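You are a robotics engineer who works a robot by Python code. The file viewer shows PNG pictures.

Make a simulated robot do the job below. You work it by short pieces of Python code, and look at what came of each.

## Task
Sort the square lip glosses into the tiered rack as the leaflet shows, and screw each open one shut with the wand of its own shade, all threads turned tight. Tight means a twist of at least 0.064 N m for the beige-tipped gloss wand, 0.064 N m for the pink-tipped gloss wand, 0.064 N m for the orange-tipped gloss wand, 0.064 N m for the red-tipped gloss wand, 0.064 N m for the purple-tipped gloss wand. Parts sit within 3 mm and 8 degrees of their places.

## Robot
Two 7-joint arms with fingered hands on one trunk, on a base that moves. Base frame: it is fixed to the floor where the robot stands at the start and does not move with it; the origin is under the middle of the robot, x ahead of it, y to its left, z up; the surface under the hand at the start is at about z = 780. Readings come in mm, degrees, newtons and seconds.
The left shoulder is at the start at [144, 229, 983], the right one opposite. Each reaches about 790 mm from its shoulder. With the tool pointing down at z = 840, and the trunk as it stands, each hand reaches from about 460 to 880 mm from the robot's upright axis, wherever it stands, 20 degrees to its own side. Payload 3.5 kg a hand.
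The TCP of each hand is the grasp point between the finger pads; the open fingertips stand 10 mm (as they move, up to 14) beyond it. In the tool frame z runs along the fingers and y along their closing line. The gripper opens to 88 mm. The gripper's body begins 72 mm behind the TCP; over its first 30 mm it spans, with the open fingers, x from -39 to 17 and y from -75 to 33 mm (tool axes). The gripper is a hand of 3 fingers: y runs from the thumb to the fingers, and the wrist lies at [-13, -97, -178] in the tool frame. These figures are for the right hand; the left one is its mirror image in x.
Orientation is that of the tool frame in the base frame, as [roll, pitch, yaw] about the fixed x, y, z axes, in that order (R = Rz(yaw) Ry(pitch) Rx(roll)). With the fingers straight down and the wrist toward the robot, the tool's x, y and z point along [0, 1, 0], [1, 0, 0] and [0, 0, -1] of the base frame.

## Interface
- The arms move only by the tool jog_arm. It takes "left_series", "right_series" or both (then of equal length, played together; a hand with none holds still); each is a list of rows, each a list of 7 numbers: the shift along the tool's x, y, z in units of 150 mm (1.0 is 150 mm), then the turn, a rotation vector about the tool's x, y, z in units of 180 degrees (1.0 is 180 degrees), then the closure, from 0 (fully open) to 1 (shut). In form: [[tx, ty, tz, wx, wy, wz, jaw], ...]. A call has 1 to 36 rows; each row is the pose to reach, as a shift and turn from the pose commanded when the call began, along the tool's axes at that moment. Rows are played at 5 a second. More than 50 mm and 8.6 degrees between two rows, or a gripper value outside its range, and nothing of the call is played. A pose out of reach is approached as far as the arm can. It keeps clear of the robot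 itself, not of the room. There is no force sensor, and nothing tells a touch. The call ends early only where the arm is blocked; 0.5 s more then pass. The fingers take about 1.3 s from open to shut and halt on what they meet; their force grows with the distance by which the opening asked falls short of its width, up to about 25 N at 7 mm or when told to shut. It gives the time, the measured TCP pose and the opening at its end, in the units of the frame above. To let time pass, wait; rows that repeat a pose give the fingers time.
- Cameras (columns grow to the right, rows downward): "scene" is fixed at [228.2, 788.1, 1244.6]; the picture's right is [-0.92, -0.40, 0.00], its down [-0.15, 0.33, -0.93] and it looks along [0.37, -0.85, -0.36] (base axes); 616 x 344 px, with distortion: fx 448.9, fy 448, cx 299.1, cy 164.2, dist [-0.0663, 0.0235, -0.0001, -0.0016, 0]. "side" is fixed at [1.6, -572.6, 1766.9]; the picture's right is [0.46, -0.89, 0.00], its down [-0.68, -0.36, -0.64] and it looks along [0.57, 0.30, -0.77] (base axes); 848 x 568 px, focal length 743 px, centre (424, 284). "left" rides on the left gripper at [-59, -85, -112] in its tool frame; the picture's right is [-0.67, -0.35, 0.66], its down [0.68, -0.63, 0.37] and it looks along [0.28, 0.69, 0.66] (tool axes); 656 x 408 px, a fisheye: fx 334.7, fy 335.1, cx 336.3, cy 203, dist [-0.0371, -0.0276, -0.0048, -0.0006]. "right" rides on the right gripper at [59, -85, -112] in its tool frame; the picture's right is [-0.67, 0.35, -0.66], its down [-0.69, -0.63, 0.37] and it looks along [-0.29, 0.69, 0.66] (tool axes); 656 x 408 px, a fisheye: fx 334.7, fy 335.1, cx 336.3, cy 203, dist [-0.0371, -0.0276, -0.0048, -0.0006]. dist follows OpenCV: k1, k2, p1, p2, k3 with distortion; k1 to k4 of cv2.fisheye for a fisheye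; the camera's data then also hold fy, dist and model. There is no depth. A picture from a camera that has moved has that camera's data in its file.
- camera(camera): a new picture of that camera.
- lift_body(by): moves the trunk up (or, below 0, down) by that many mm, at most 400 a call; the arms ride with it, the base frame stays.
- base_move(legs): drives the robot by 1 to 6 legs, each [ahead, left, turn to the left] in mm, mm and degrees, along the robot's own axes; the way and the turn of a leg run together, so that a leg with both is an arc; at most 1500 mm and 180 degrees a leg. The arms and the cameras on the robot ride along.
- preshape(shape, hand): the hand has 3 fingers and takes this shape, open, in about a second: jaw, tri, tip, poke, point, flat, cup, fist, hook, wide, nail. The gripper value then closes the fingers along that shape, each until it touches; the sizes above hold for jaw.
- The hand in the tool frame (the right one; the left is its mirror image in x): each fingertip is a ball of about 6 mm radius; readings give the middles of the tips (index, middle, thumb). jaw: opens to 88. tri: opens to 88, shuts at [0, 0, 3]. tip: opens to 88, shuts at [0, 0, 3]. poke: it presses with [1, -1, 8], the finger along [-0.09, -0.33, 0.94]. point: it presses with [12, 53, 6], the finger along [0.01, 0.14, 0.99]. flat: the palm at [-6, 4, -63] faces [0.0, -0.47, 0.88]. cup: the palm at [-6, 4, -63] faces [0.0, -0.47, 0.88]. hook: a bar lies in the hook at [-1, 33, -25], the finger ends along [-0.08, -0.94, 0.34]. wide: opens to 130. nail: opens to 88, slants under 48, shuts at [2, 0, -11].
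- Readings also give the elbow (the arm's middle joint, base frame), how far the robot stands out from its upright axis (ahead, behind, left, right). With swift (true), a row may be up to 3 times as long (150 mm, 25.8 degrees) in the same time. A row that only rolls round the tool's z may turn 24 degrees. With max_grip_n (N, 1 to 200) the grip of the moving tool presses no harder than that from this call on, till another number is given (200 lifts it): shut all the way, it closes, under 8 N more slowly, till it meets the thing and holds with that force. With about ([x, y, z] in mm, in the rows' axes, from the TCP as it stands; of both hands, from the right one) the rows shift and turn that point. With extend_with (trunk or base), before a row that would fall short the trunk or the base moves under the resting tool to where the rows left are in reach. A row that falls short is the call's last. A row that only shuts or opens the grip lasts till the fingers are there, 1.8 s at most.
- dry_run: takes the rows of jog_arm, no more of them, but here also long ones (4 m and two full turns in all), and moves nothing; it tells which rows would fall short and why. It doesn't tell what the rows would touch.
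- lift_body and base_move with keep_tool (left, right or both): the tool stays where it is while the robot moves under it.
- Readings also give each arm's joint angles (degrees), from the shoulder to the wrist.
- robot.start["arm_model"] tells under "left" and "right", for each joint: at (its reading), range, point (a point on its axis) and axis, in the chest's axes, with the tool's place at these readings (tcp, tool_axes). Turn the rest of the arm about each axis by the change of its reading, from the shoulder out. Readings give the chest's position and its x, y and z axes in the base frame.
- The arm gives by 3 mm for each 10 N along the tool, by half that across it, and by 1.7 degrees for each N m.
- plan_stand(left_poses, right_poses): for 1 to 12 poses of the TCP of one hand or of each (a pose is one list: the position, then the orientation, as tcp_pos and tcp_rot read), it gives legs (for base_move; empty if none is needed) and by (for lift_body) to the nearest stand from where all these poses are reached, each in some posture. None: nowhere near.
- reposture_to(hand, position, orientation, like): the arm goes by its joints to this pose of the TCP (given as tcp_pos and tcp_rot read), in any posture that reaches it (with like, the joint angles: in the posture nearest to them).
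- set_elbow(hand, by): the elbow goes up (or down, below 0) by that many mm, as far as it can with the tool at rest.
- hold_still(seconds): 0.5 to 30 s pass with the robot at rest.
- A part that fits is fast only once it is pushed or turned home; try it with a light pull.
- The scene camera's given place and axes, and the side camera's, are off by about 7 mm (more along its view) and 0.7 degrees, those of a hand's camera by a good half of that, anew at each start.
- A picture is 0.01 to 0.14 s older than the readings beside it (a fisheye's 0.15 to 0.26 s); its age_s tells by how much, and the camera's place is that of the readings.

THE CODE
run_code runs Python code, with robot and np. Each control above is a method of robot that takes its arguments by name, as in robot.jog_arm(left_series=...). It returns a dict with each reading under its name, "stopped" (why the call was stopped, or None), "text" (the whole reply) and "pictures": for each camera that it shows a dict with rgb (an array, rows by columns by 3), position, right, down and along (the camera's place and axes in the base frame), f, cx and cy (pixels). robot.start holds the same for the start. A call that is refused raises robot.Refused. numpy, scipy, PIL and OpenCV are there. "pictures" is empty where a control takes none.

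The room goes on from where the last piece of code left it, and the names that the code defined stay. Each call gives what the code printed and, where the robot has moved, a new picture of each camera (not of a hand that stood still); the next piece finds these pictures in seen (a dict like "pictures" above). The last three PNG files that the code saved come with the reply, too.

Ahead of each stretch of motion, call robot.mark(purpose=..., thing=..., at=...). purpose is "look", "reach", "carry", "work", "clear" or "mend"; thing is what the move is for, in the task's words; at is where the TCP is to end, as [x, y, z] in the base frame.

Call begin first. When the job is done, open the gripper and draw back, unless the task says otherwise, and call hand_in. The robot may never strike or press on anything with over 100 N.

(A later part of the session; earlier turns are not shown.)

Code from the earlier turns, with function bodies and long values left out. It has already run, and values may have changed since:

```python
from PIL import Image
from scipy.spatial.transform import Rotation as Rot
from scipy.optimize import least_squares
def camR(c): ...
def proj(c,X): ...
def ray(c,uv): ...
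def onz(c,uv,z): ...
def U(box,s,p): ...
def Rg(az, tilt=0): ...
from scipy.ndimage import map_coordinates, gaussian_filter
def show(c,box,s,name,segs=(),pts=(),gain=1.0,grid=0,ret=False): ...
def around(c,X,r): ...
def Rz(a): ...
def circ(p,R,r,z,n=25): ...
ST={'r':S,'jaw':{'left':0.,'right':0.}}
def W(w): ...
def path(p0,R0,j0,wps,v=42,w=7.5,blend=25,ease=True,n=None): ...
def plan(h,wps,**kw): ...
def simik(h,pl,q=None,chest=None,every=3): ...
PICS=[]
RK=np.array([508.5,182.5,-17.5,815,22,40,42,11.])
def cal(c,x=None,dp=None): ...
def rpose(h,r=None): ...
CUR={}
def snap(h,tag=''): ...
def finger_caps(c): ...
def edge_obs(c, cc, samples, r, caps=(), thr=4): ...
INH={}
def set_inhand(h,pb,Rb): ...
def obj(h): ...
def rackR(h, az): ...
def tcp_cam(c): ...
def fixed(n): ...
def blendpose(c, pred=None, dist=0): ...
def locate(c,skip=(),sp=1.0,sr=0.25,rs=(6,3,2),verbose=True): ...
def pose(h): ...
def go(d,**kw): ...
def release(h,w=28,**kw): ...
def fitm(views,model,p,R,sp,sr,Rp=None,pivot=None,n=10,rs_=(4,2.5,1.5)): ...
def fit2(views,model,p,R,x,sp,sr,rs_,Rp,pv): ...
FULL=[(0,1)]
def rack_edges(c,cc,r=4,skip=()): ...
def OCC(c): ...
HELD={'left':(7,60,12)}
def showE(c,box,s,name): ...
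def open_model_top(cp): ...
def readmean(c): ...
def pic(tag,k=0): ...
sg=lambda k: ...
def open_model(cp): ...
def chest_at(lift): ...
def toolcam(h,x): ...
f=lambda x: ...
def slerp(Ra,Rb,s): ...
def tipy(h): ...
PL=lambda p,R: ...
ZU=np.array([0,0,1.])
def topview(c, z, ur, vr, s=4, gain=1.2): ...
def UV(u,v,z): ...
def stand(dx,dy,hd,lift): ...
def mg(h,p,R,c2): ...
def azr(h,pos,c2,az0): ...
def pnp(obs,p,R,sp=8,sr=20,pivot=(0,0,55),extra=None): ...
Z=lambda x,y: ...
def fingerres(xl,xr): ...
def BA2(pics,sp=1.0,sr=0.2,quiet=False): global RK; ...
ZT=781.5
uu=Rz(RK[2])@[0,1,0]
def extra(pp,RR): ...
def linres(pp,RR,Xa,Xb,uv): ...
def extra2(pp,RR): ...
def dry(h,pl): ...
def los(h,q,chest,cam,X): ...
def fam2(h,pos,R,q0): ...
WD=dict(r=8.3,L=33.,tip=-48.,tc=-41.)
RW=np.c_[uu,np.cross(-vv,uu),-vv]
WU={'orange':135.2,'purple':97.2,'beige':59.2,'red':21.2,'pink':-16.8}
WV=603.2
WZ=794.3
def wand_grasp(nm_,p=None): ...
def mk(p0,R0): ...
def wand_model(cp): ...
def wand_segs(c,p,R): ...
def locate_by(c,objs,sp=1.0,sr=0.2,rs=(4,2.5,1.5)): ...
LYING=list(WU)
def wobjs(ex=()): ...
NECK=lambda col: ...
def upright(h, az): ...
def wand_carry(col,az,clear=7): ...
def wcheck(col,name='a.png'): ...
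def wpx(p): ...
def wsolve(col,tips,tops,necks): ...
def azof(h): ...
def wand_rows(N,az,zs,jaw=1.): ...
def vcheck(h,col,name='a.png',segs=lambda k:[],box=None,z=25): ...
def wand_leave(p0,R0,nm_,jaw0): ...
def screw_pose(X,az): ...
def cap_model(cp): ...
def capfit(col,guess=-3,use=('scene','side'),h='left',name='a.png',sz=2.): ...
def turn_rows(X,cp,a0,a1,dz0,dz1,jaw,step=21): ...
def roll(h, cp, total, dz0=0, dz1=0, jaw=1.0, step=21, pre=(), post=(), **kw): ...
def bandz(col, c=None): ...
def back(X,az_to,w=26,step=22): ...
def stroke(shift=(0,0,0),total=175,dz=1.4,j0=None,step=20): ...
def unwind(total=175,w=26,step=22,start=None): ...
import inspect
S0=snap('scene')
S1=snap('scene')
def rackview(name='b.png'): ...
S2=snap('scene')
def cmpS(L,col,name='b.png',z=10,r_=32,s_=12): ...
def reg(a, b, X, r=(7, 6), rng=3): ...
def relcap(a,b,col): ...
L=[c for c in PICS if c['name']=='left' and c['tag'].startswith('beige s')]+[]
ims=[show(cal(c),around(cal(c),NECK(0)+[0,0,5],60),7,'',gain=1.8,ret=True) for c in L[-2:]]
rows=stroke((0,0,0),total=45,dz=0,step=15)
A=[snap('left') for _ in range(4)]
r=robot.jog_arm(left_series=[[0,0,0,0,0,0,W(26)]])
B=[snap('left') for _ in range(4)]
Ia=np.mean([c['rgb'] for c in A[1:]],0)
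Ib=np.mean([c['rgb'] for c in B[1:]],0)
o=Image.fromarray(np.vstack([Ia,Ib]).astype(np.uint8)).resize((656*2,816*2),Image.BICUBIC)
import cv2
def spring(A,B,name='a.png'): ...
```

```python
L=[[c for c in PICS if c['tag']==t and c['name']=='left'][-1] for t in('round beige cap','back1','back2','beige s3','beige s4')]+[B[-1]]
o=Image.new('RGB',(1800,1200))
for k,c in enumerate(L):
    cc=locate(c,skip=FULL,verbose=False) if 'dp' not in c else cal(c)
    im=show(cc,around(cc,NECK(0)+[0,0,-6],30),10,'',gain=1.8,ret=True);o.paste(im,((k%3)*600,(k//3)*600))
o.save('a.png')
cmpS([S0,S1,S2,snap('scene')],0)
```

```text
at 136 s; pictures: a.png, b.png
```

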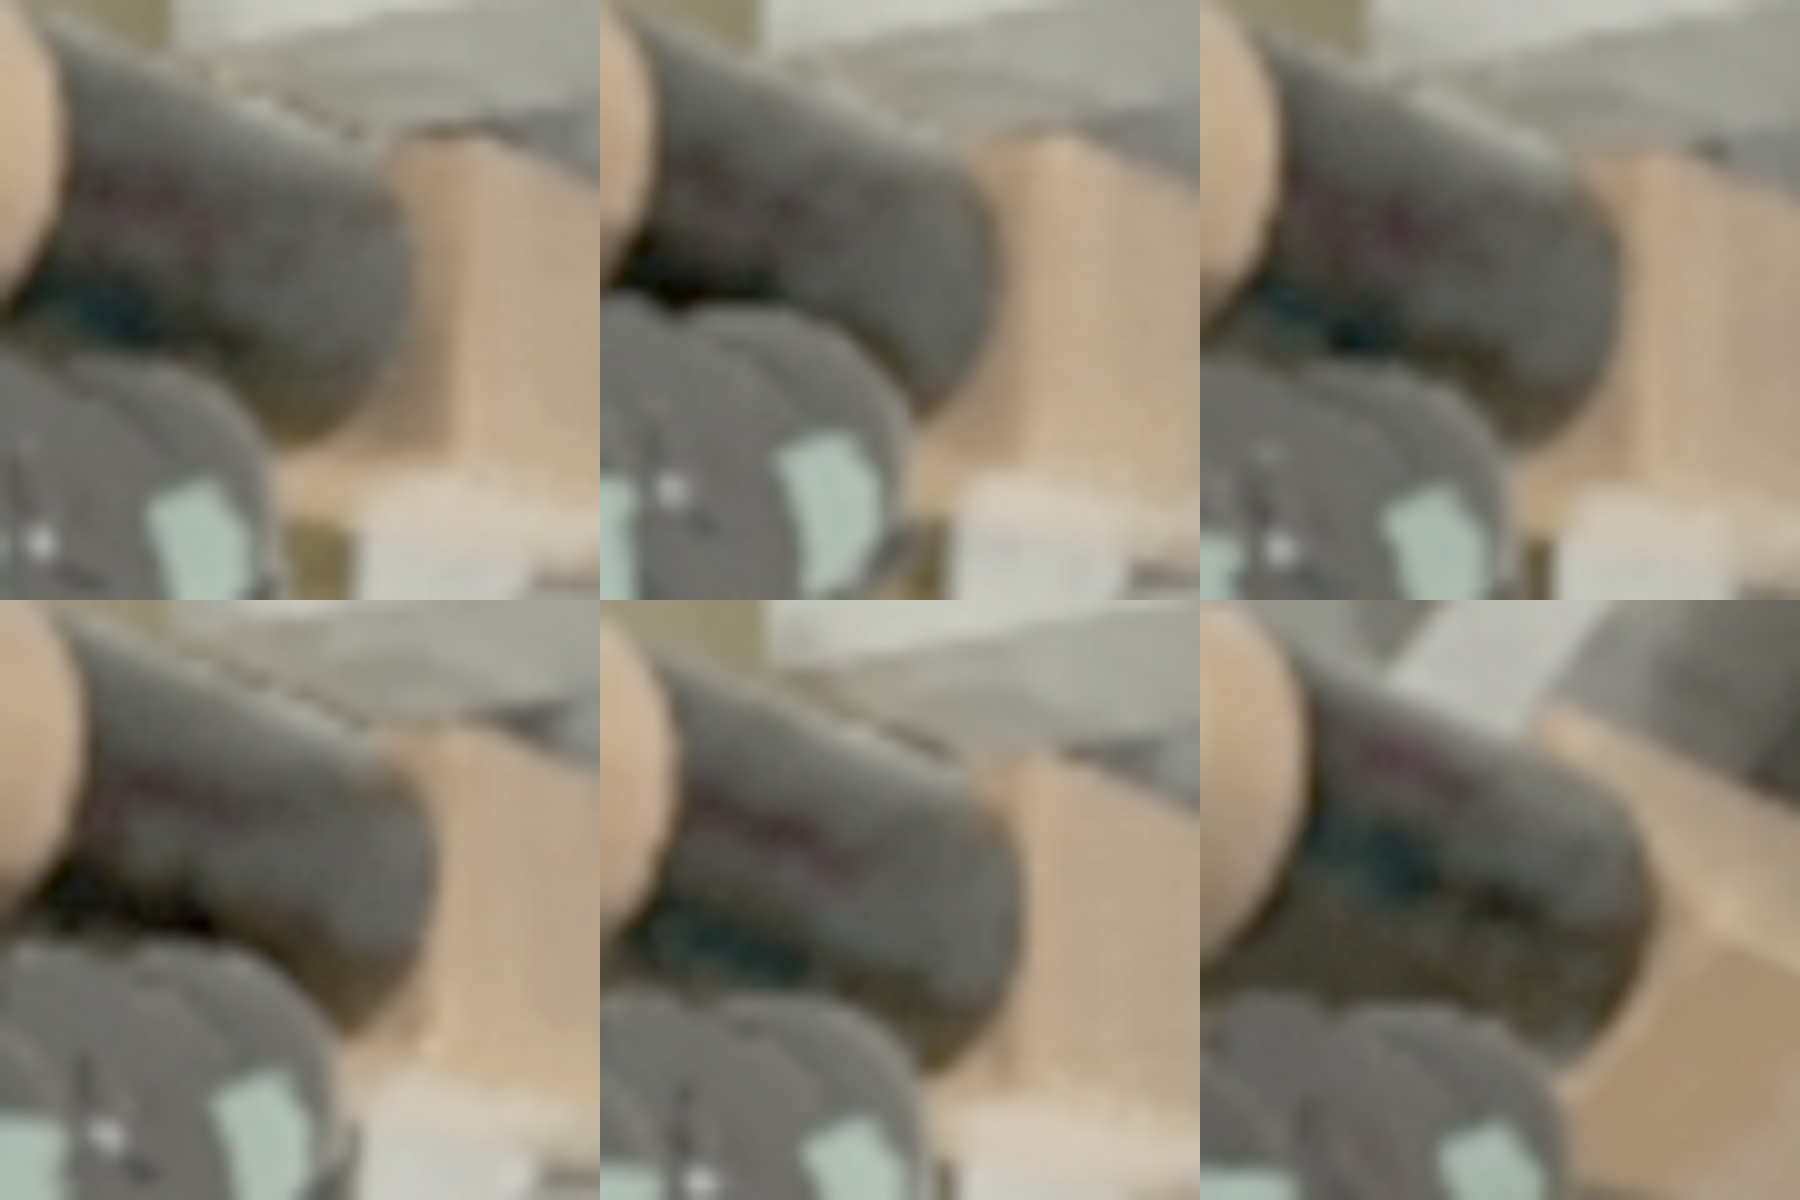

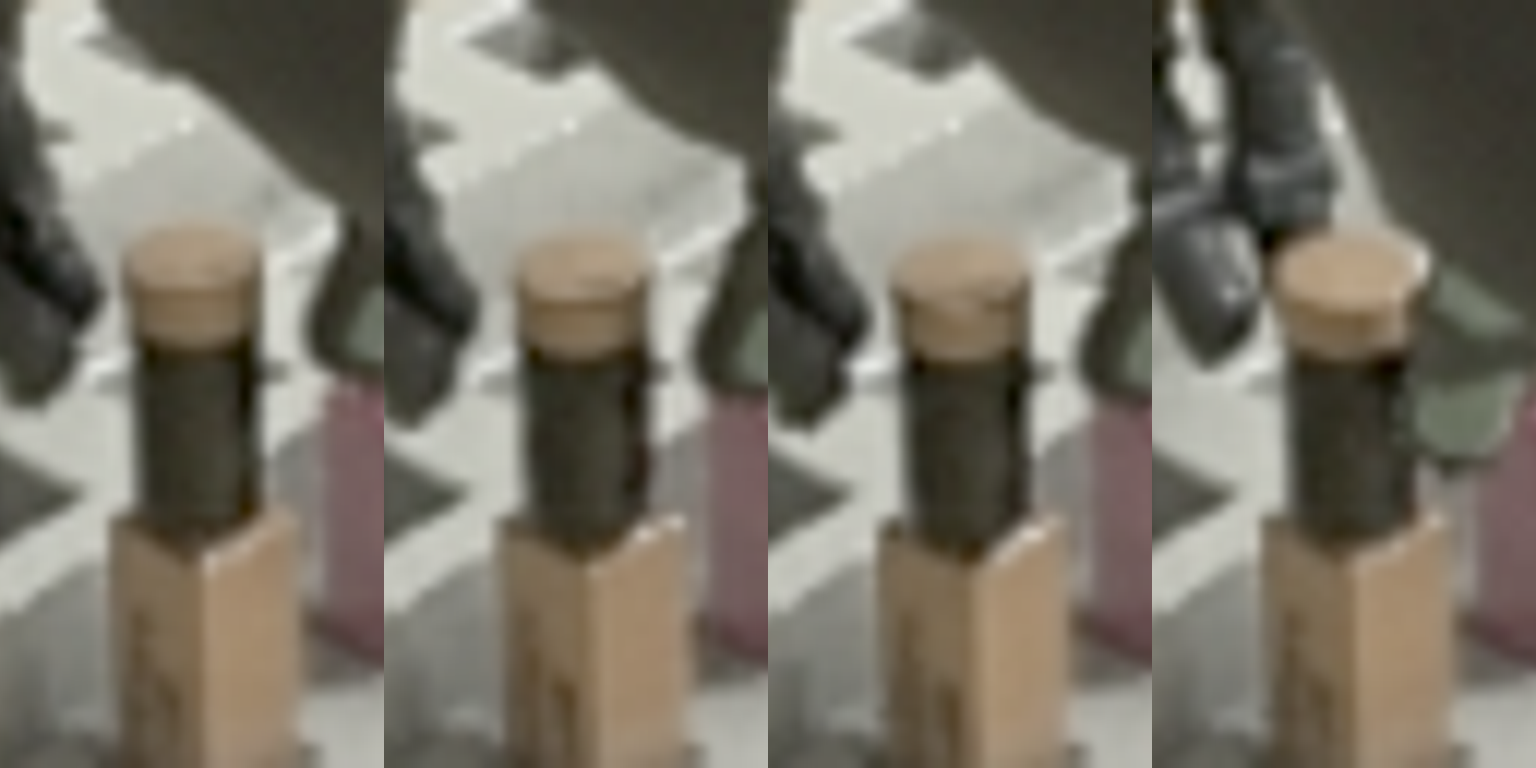

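```python
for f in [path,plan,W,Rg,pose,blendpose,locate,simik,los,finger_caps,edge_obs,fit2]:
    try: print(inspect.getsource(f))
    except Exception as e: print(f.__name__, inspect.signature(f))
def simcam(h,p,R):
    c=dict(cal(CUR[h],dp=np.zeros(6)));p0,R0=CUR[h]['tcp'];Q=R@R0.T
    c['position']=p+Q@(c['position']-p0)
    for k in('right','down','along'): c[k]=Q@c[k]
    return c
for col in(1,4):
  for az in(15,-10,-30,-50):
    for du,dz in((90,60),(110,50)):
        p=NECK(col)+uu*du+[0,0,dz];c=simcam('left',p,Rg(az));N=NECK(col)
        print(col,az,du,dz,proj(c,N)[0],proj(c,N+[0,0,60])[0],proj(c,N+[0,0,90])[0],'dir',Rz(RK[2]).T@(c['position']-N))
c=[c for c in PICS if c['name']=='right'];print([k['tag'] for k in c[-8:]])
for k in c[-6:]: print(k['tag'],Rz(RK[2]).T@(k['position']-NECK(0)))
```

```text
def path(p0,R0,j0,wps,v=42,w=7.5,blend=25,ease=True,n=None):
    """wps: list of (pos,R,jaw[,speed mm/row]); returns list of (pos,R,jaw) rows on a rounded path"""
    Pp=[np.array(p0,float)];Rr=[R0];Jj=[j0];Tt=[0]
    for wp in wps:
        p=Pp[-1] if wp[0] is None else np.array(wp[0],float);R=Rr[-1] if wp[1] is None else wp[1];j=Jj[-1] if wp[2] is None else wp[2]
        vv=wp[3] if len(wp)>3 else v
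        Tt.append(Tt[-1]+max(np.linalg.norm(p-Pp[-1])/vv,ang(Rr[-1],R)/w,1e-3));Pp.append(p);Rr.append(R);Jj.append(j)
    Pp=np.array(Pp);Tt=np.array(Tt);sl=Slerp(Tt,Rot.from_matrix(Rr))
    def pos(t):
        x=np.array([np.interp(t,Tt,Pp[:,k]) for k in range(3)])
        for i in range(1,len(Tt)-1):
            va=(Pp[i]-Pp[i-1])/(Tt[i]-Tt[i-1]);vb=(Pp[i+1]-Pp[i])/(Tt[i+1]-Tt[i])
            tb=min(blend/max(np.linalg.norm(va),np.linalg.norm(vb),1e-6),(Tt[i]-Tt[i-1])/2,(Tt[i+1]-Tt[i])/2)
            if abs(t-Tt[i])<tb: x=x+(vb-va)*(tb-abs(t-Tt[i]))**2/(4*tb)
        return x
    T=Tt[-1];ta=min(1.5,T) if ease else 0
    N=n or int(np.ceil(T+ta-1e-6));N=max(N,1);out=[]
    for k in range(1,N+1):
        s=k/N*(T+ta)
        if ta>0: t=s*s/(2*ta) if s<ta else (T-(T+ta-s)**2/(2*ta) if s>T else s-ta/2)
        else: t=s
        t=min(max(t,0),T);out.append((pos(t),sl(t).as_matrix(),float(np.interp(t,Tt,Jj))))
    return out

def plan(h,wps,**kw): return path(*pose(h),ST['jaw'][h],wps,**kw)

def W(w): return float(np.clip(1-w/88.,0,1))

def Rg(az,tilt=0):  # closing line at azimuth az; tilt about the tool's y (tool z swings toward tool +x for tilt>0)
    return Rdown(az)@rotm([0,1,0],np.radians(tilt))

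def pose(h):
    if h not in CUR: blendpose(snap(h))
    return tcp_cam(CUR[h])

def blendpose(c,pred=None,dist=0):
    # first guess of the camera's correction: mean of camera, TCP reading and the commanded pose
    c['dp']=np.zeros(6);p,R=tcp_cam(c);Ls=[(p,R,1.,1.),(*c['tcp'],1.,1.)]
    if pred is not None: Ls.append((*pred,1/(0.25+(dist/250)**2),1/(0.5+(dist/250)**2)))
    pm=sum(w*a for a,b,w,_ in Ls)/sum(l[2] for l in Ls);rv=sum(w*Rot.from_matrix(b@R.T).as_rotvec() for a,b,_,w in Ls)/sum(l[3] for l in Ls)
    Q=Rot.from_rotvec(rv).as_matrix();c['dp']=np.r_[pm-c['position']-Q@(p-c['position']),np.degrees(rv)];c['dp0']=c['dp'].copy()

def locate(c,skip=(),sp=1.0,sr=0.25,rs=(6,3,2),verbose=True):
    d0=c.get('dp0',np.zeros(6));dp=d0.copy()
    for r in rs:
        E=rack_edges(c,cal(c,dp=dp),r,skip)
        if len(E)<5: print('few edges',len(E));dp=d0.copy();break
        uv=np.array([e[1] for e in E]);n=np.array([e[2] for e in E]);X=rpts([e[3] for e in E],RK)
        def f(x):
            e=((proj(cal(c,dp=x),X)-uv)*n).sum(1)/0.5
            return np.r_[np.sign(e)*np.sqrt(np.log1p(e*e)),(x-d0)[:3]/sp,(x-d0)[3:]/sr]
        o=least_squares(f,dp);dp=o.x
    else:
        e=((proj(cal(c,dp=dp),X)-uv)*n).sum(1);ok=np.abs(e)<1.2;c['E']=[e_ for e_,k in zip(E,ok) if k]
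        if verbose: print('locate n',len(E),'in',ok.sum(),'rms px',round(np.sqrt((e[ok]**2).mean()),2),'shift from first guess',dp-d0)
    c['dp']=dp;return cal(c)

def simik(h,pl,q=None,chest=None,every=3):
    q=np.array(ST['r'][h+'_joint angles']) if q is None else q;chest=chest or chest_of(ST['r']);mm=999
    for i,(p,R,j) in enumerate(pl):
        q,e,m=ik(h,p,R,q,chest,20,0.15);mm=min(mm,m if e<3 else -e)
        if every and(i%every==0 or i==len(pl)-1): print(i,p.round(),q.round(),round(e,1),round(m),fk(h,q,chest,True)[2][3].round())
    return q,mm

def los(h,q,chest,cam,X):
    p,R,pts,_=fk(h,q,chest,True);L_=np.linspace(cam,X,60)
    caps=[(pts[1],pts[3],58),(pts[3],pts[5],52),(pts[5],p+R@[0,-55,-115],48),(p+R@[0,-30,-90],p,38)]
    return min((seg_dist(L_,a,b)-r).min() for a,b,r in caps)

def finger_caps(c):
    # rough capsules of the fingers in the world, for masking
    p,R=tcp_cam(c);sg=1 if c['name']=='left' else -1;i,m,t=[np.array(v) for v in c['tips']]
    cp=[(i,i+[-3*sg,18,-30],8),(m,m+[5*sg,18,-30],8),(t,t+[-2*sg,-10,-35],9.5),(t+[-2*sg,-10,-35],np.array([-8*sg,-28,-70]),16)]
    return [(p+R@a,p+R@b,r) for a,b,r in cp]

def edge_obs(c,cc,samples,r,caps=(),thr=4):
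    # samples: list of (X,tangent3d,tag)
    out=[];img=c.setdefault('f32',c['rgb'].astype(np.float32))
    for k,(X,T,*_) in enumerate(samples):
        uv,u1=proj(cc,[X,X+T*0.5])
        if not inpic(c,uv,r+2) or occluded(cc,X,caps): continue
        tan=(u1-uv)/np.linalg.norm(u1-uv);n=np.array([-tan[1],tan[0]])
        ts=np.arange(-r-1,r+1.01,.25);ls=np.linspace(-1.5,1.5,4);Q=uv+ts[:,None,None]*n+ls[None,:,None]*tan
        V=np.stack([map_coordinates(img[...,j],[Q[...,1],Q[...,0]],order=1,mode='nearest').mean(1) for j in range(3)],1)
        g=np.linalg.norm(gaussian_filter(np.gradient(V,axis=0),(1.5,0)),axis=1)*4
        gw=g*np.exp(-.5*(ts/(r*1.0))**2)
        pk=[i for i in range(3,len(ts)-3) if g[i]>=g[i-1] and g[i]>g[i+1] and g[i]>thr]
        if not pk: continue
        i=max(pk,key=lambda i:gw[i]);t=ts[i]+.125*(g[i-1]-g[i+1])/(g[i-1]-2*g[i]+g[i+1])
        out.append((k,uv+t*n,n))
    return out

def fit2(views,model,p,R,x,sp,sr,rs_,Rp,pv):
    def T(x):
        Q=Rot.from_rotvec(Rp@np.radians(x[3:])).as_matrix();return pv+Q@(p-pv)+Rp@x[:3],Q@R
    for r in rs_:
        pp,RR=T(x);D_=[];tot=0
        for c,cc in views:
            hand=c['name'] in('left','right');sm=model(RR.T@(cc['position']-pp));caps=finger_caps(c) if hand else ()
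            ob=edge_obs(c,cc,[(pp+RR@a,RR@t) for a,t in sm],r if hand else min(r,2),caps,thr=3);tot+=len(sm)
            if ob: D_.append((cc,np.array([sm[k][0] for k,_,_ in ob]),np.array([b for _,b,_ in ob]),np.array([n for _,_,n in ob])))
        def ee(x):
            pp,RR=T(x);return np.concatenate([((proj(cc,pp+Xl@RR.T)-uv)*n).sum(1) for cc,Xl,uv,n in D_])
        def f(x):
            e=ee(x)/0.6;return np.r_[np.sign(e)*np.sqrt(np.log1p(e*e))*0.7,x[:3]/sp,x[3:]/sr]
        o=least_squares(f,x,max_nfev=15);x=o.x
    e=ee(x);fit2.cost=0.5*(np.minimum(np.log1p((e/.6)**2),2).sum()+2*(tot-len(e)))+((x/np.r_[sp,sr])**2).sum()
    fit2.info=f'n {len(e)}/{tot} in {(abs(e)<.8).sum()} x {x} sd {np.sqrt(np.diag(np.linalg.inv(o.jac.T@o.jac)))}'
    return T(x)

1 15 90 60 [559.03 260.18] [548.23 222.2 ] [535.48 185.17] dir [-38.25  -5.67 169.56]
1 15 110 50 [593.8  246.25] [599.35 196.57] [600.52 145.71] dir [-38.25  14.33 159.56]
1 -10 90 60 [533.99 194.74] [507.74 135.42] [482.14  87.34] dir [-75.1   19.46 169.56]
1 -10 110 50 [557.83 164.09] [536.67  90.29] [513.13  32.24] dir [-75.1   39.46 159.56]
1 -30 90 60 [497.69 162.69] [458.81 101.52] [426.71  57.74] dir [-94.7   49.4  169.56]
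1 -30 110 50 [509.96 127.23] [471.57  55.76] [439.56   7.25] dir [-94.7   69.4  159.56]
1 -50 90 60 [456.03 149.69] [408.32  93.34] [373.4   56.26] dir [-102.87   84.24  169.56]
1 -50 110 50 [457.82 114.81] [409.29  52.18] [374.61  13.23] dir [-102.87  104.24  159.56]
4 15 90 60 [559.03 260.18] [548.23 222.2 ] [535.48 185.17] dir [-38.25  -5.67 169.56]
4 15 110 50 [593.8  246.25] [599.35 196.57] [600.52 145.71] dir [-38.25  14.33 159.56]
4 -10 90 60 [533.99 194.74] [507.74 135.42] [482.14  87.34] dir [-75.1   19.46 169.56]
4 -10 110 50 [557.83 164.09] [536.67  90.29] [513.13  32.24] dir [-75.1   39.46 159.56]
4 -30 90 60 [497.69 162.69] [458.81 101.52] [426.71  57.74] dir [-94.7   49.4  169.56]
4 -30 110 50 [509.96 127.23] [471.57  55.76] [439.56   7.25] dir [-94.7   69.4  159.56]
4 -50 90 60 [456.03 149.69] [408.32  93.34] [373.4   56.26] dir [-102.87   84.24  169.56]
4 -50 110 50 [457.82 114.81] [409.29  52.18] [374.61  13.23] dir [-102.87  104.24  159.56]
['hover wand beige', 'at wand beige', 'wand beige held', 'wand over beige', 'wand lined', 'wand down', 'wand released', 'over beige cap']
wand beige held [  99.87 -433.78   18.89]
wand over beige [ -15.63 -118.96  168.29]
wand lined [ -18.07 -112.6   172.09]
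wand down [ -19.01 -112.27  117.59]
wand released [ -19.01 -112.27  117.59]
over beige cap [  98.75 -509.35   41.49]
at 136 s; pictures: none, as the robot has not moved
```

```python
c=CUR['right'];print(c['tag'],c['tcp'][0],ST['r']['right_tcp_pos']);c=snap('right','hover pink');PICS.append(c);blendpose(c,wand_grasp('pink')[:0] or (wand_grasp('pink')[0]+[0,0,24],wand_grasp('pink')[1]),300)
cc=locate_by(c,wobjs());print(pose('right')[0],wand_grasp('pink')[0])
show(cc,(130,90,530,400),4,'a.png',sum([wand_segs(cc,p,R) for _,p,R in wobjs()],[]),gain=1.3)
```

```text
over beige cap [ 552.1 -192.2  819.9] [552.1, -193.0, 819.5]
locate_by n 119 in 95 shift [ 0.72 -0.03 -0.3  -0.03 -0.05 -0.04]
[ 552.37 -192.92  819.56] [ 552.43 -191.96  796.07]
at 136 s; pictures: a.png
```

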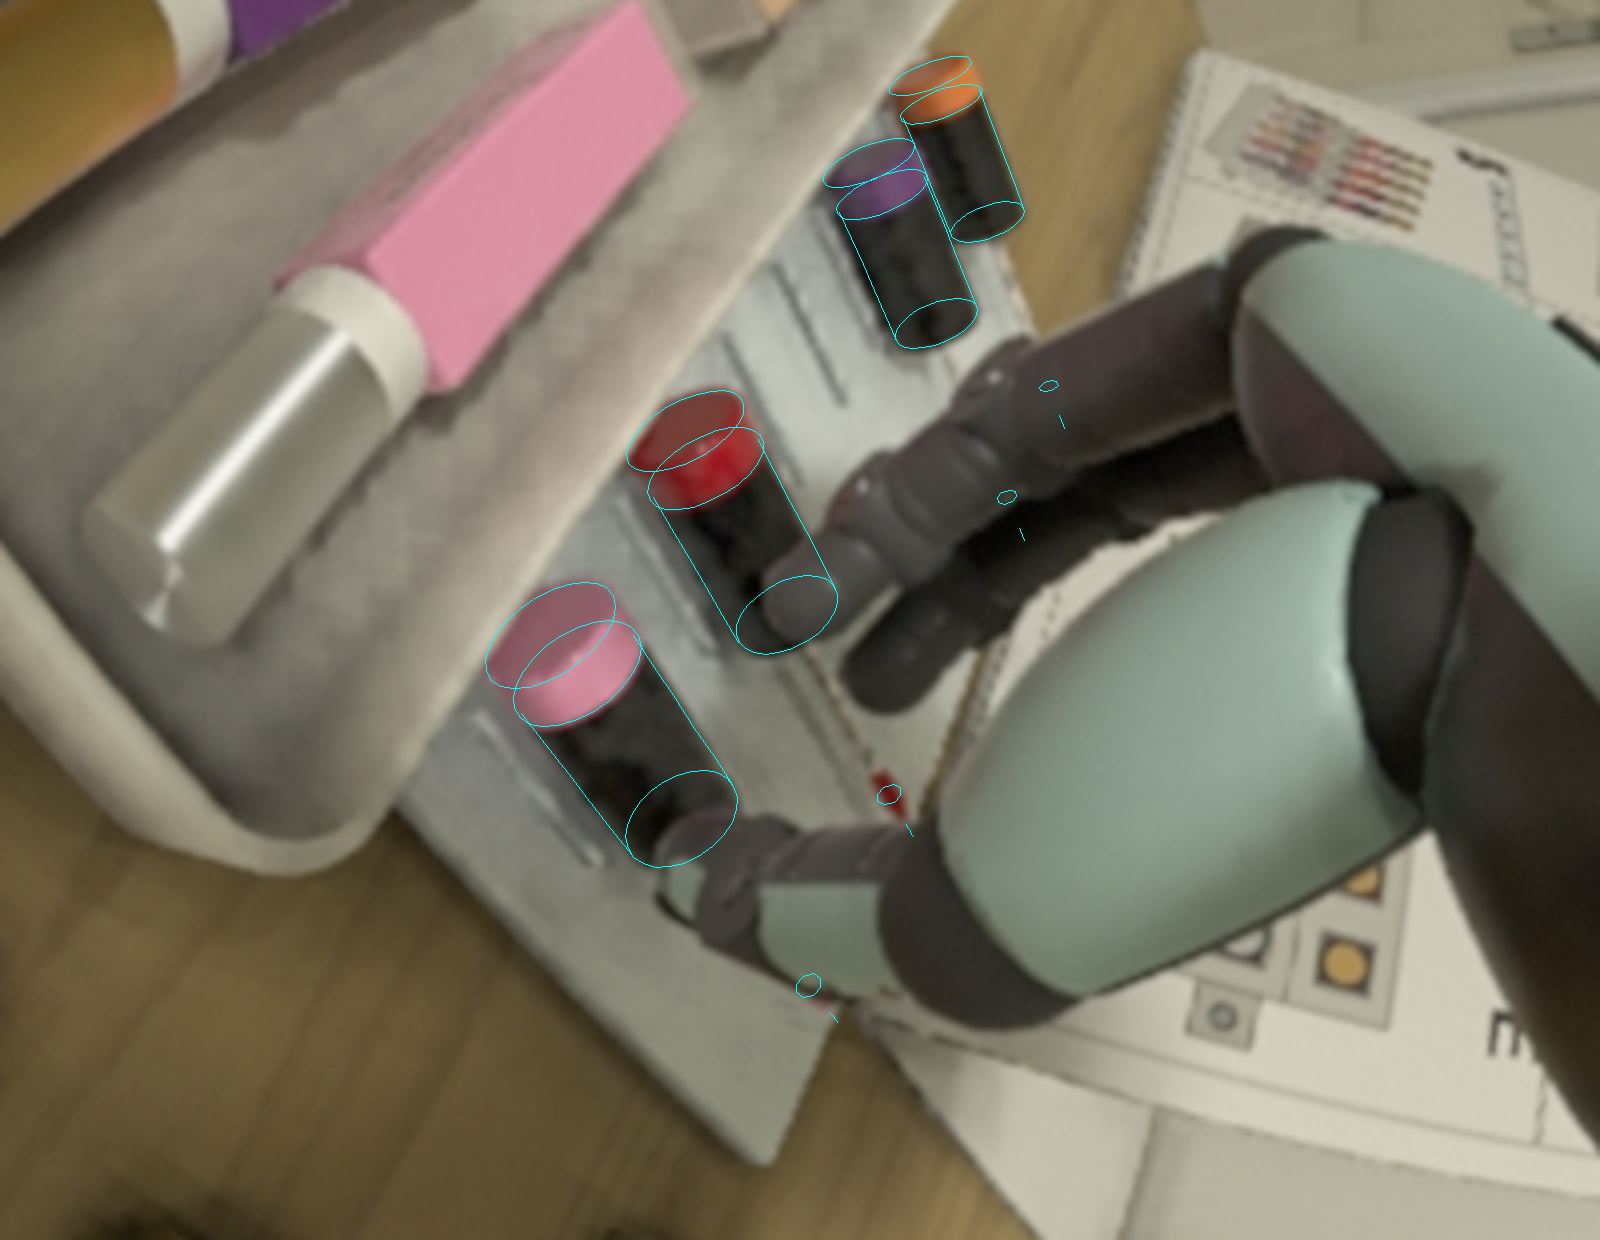

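```python
def LWAIT(col): return NECK(col)+uu*105+[0,0,60],Rg(-25)
cc=locate(CUR['left'],skip=FULL) if 'dp0' in CUR['left'] else (blendpose(CUR['left']),locate(CUR['left'],skip=FULL))[1]
p0,R0=pose('left');pw,Rw=LWAIT(1)
pl=plan('left',[(p0+[0,0,30],None,None,18),(pw,Rw,None,28)],blend=12)
tg,Rk=wand_grasp('pink')
pr=plan('right',[(tg-[0,0,.3],Rk,None,10)]);n=max(len(pl),len(pr));pr=pr+[pr[-1]]*(n-len(pr))+[(tg-[0,0,.3],Rk,1.)]
robot.mark(purpose='reach',thing='pink-tipped gloss wand',at=list(tg))
r=go({'left':pl,'right':pr},max_grip_n=8,tag='pink wand held');print(r['right_fingertips'])
c=CUR['right'];cc=locate_by(c,wobjs(['pink']));p,R=pose('right')
pb,Rb=fitm([(c,cc)],wand_model,UV(WU['pink'],WV,WZ),RW,(1,1,1),(2,2,2),pivot=(0,0,15),n=6);set_inhand('right',pb,Rb)
show(cc,(170,130,470,400),4,'a.png',wand_segs(cc,pb,Rb),gain=1.3)
```

```text
locate n 65 in 47 rms px 0.31 shift from first guess [ 0.15 -0.56 -0.65 -0.11 -0.14  0.04]
left [511.84 334.36 920.43] [-179.86   -0.16   64.92] read-cmd [-0.67 -0.36  0.72] w 26.1 rows 7 
   q [77.9, 72.4, -81.6, 114.3, 71.5, -52.7, 63.1] elb [260.1, 608.7, 1186.6] t 138.7
right [ 551.89 -191.7   796.18] [179.93  21.98 162.42] read-cmd [-1.6   0.76  1.19] w 13.4 rows 7 
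   q [45.3, 66.8, -57.4, 81.5, 115.7, -37.4, -66.9] elb [215.4, -349.4, 1076.7] t 138.7
[[5.0, 14.1, 2.5], [-10.2, 12.2, 2.9], [-0.3, -13.0, 1.2]]
locate_by n 65 in 45 shift [-0.07 -0.32 -0.24  0.04 -0.02  0.02]
fit n 13/39 in 9 x [ 0.1   0.44  0.6   0.35  1.12 -0.65] sd [0.7  0.45 0.59 1.95 1.45 1.39] costs [np.float64(32.0), np.float64(32.8), np.float64(33.4), np.float64(33.5)]
in hand [-17.22  -0.3    8.48] axis [ 91.94   1.23 -39.32] xaxis [-1.06 99.99  0.66]
at 139 s; pictures: scene, right, left, side, a.png
```

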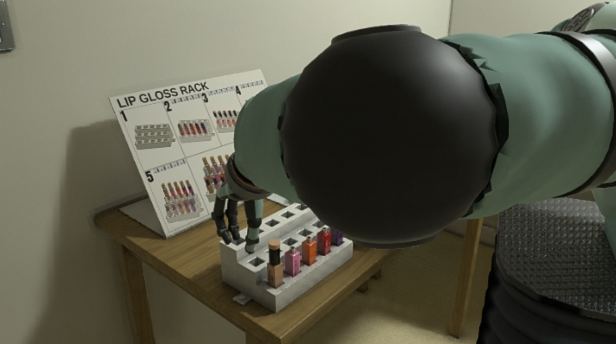

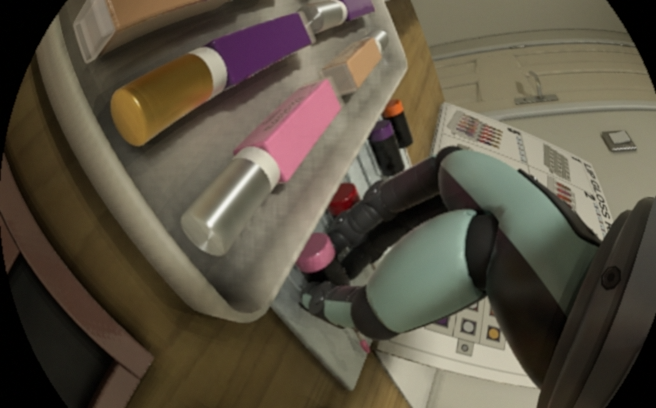

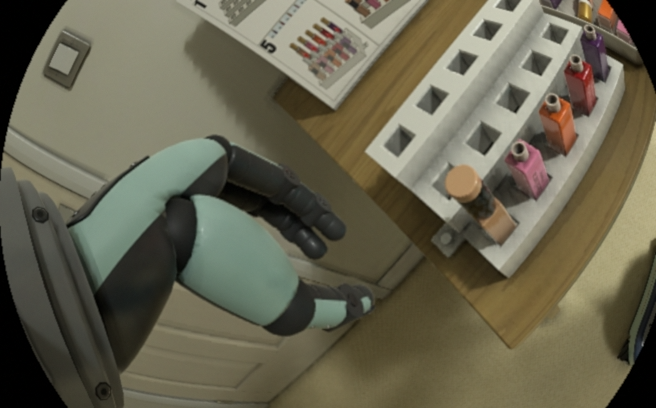

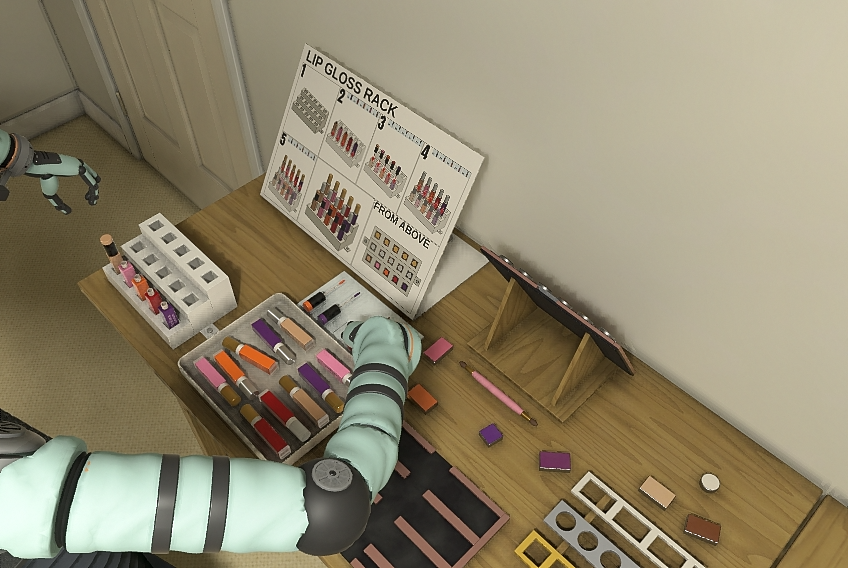

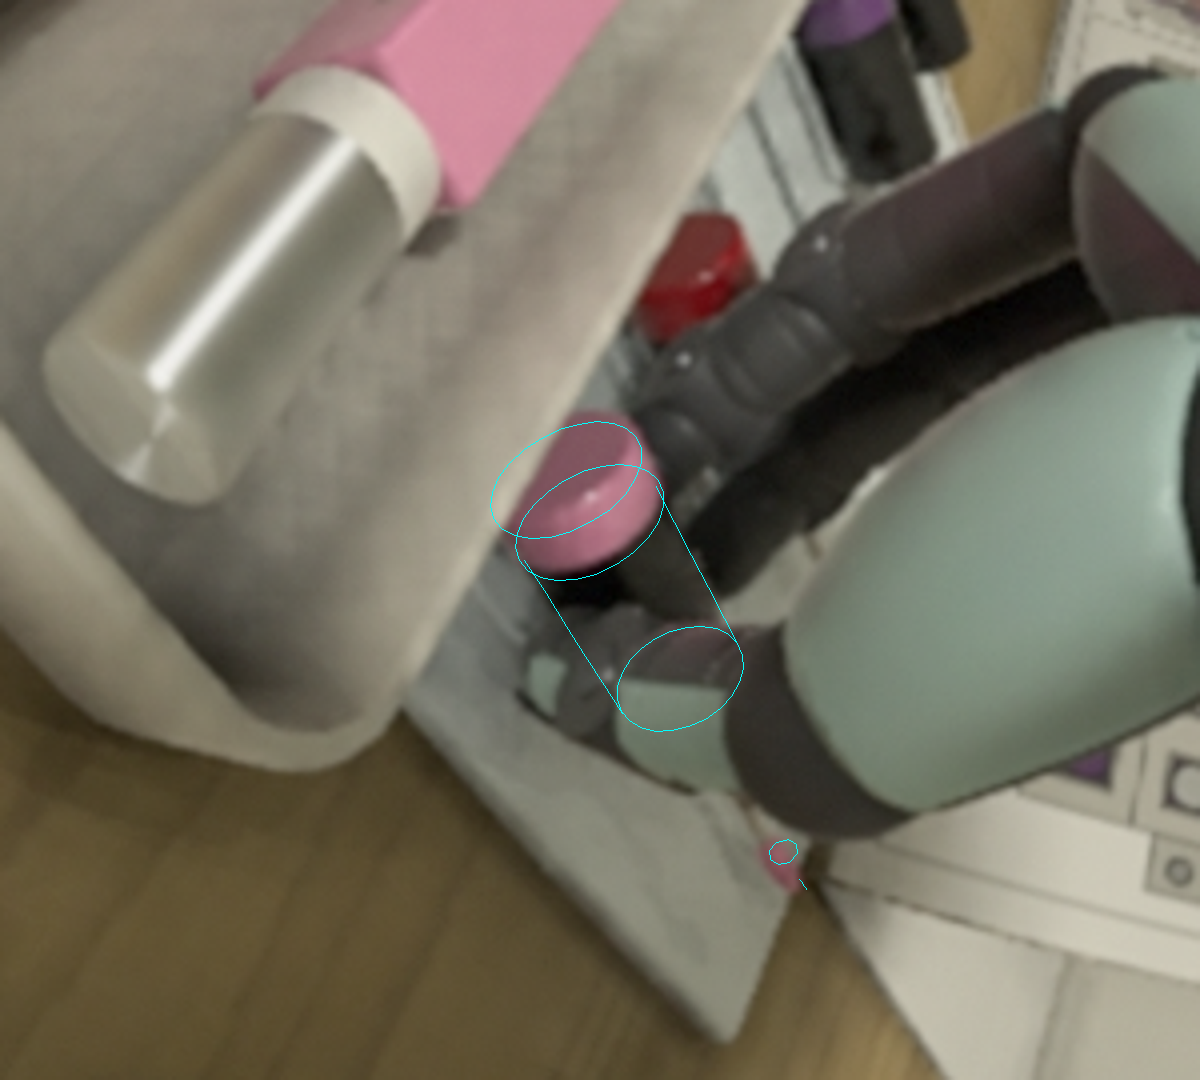

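```python
def wcheck(col,name='a.png'):
    cc=locate(CUR['right'],skip=FULL);cl=cal(CUR['left']);pb,Rb=obj('right');_,cs=fixed('side')
    def sg(k): return wand_segs(k,pb,Rb)+[circ(NECK(col),np.eye(3),4.8,0)]
    tip=pb+Rb[:,2]*WD['tip'];print('tip-neck',Rz(RK[2]).T@(tip-NECK(col)),'lean',np.degrees(Rz(RK[2]).T@Rb[:,2])[:2])
    u,v=proj(cl,NECK(col))[0];bx=[(270,215,450,395),(int(u)-80,int(v)-150,int(u)+28,int(v)+30),around(cs,tip+[0,0,28],45)];bx[2]=(bx[2][0]+27,bx[2][1],bx[2][2]-27,bx[2][3])
    o=Image.new('RGB',(1800,900));wcheck.v=(cc,cl,cs);wcheck.bx=bx;wcheck.s=(5,5,10);wcheck.x=(0,900,1440)
    for k,b_,s_,x_ in zip(wcheck.v,bx,wcheck.s,wcheck.x): o.paste(show(k,b_,s_,'',sg(k),gain=1.5,ret=True),(x_,0))
    o.save(name)
def wpx(p):
    k=max(i for i in range(3) if p[0]>=wcheck.x[i]);return wcheck.v[k],U(wcheck.bx[k],wcheck.s[k],(p[0]-wcheck.x[k],p[1]))
def wsettled():
    a=np.array([88.6,1.4,-46.3]);a/=np.linalg.norm(a);x=np.array([0,1.,0]);x-=a*(a@x);x/=np.linalg.norm(x);INH['right']=(np.array([-14.8,-1.0,10.0]),np.c_[x,np.cross(a,x),a])
wsettled();LYING.remove('pink');HELD['right']=(0,30,10)
pl,p1,R1=wand_carry(1,22,clear=7);print(len(pl),dry('right',pl));simik('right',pl,every=6)
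cc=locate(CUR['left'],skip=FULL)
```

```text
17 every row is in reach
0 [ 552. -192.  802.] [ 43.  65. -52.  81. 114. -41. -65.] 0.0 50 [ 210. -342. 1068.]
6 [523. -94. 912.] [ 43.  61. -33.  92. 117. -66. -14.] 0.0 47 [ 220. -333. 1061.]
12 [485. 150. 951.] [ 47.  37. -38.  99.  95. -53.  44.] 0.0 45 [ 268. -233.  992.]
16 [482. 233. 935.] [ 46.  24. -42.  93.  83. -44.  55.] 0.0 47 [ 269. -173.  960.]
locate n 72 in 54 rms px 0.18 shift from first guess [-0.54 -0.25 -0.2   0.07 -0.1  -0.12]
at 139 s; pictures: scene, side
```

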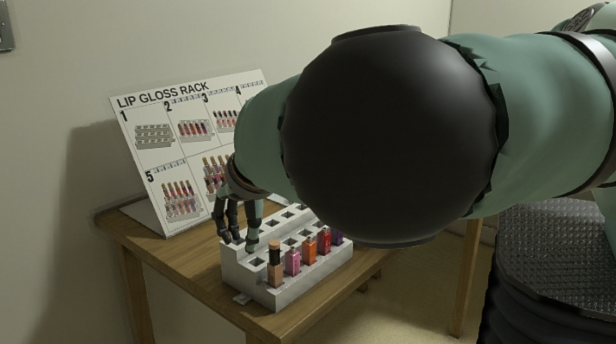

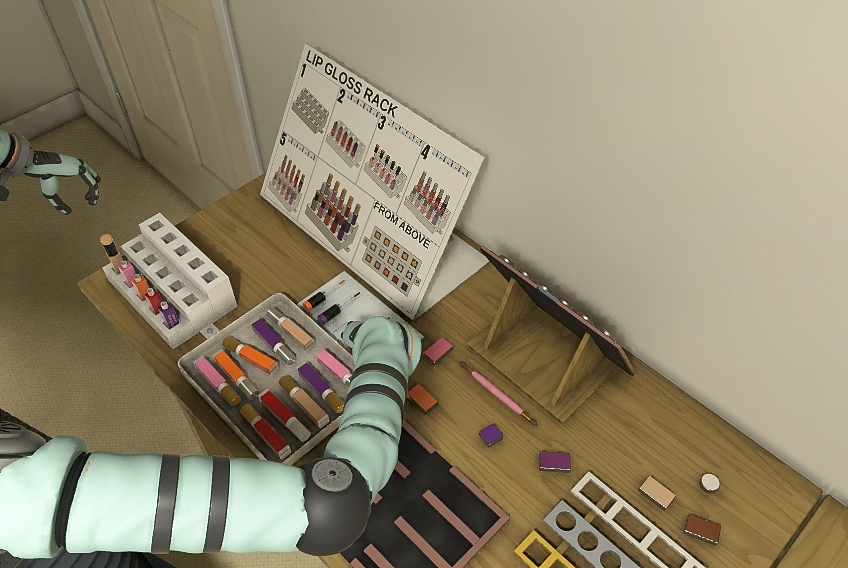

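```python
def tipclear(pl):
    m=99
    for p,R,_ in pl[:-2]:
        X=p+R@(INH['right'][0]+INH['right'][1][:,2]*WD['tip']);a,b=Rz(RK[2])[:2,:2].T@(X[:2]-RK[:2])
        if abs(a)<75 and abs(b)<115: m=min(m,X[2]-860)
    return m
def carry_wand(col,nm):
    pl,p1,R1=wand_carry(col,22,clear=7);m=tipclear(pl);print('tip clearance',m);assert m>7
    robot.mark(purpose='carry',thing=nm+'-tipped gloss wand',at=list(p1))
    go({'right':pl},tag='wand over '+nm);relook('left');wcheck(col)
def relook(h):
    # new picture of a hand that stands still, keeping its correction
    o=CUR[h];c=snap(h,'relook');PICS.append(c);blendpose(c,tcp_cam(o),0);return locate(c,skip=FULL)
carry_wand(1,'pink')
```

```text
tip clearance 18.73501104219713
right [480.27 233.92 933.87] [178.77 -62.13 113.03] read-cmd [-1.68  1.14 -1.06] w 13.9 rows 17 
   q [82.8, 39.9, -94.5, 94.6, 116.2, 5.2, 35.1] elb [348.6, -194.1, 1132.9] t 143.1
locate n 51 in 39 rms px 0.25 shift from first guess [-0.05 -0.14 -0.35 -0.02 -0.03  0.09]
locate n 18 in 12 rms px 0.49 shift from first guess [ 1.36  0.53  0.45  0.06 -0.38  0.15]
tip-neck [0.02 1.61 6.88] lean [-0.34  0.18]
at 143 s; pictures: scene, right, side, a.png
```

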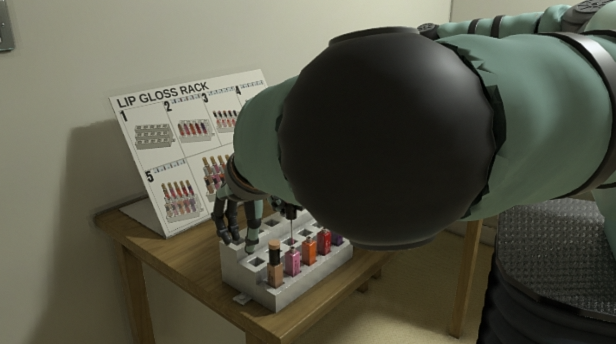

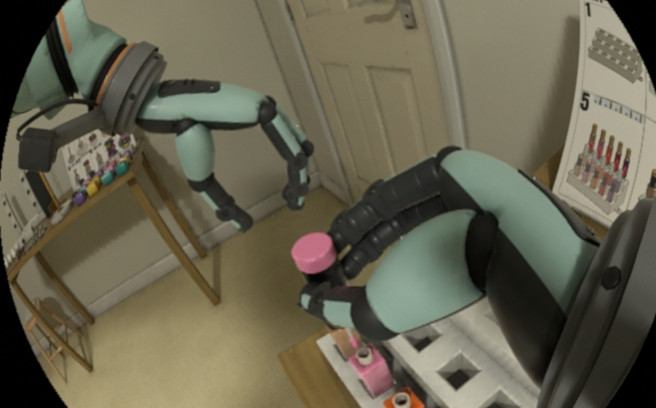

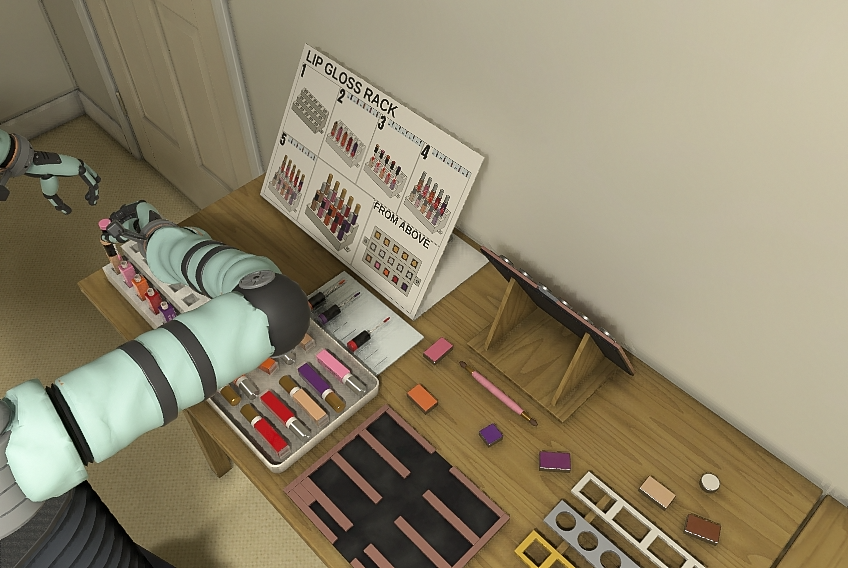

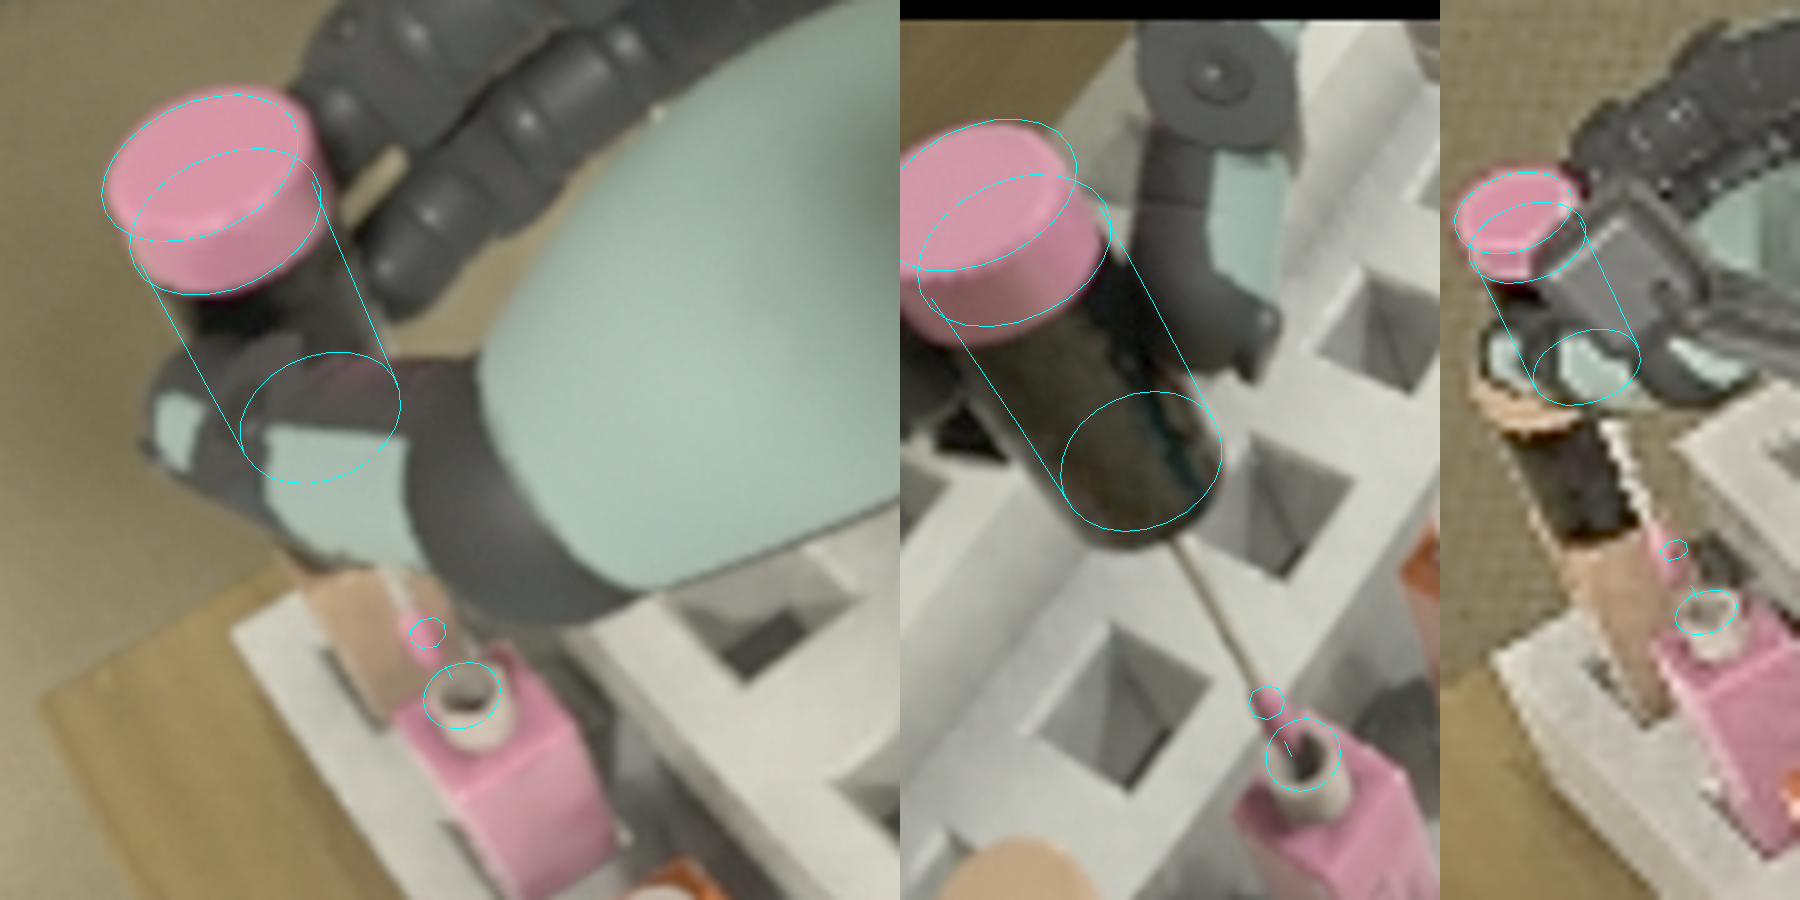

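```python
def wzoom(col,name='a.png'):
    pb,Rb=obj('right');X=NECK(col)+[0,0,7];cs=list(wcheck.v[:2])+[fixed('scene')[1]]
    o=Image.new('RGB',(1800,1200));wzoom.v=[]
    for i,k in enumerate(cs):
        r_=(20,20,10)[i];b=around(k,X,r_);s=600//(2*r_);wzoom.v.append((k,b,s,600*i,0))
        o.paste(show(k,b,s,'',[],pts=[NECK(col),pb+Rb[:,2]*WD['tc']],gain=1.2,ret=True),(600*i,0))
    for i,k in enumerate(wcheck.v):
        r_=(30,30,15)[i];b=around(k,pb+Rb[:,2]*WD['L'],r_);s=600//(2*r_);wzoom.v.append((k,b,s,600*i,600))
        o.paste(show(k,b,s,'',[circ(pb,Rb,WD['rb'],WD['L'])],pts=[pb+Rb[:,2]*WD['L']],gain=1.2,ret=True),(600*i,600))
    o.save(name)
def wpx(p):
    k,b,s,x,y=wzoom.v[int(p[0]//600)+3*int(p[1]//600)];return k,U(b,s,(p[0]-x,p[1]-y))
wzoom(1)
```

```text
at 143 s; pictures: a.png
```

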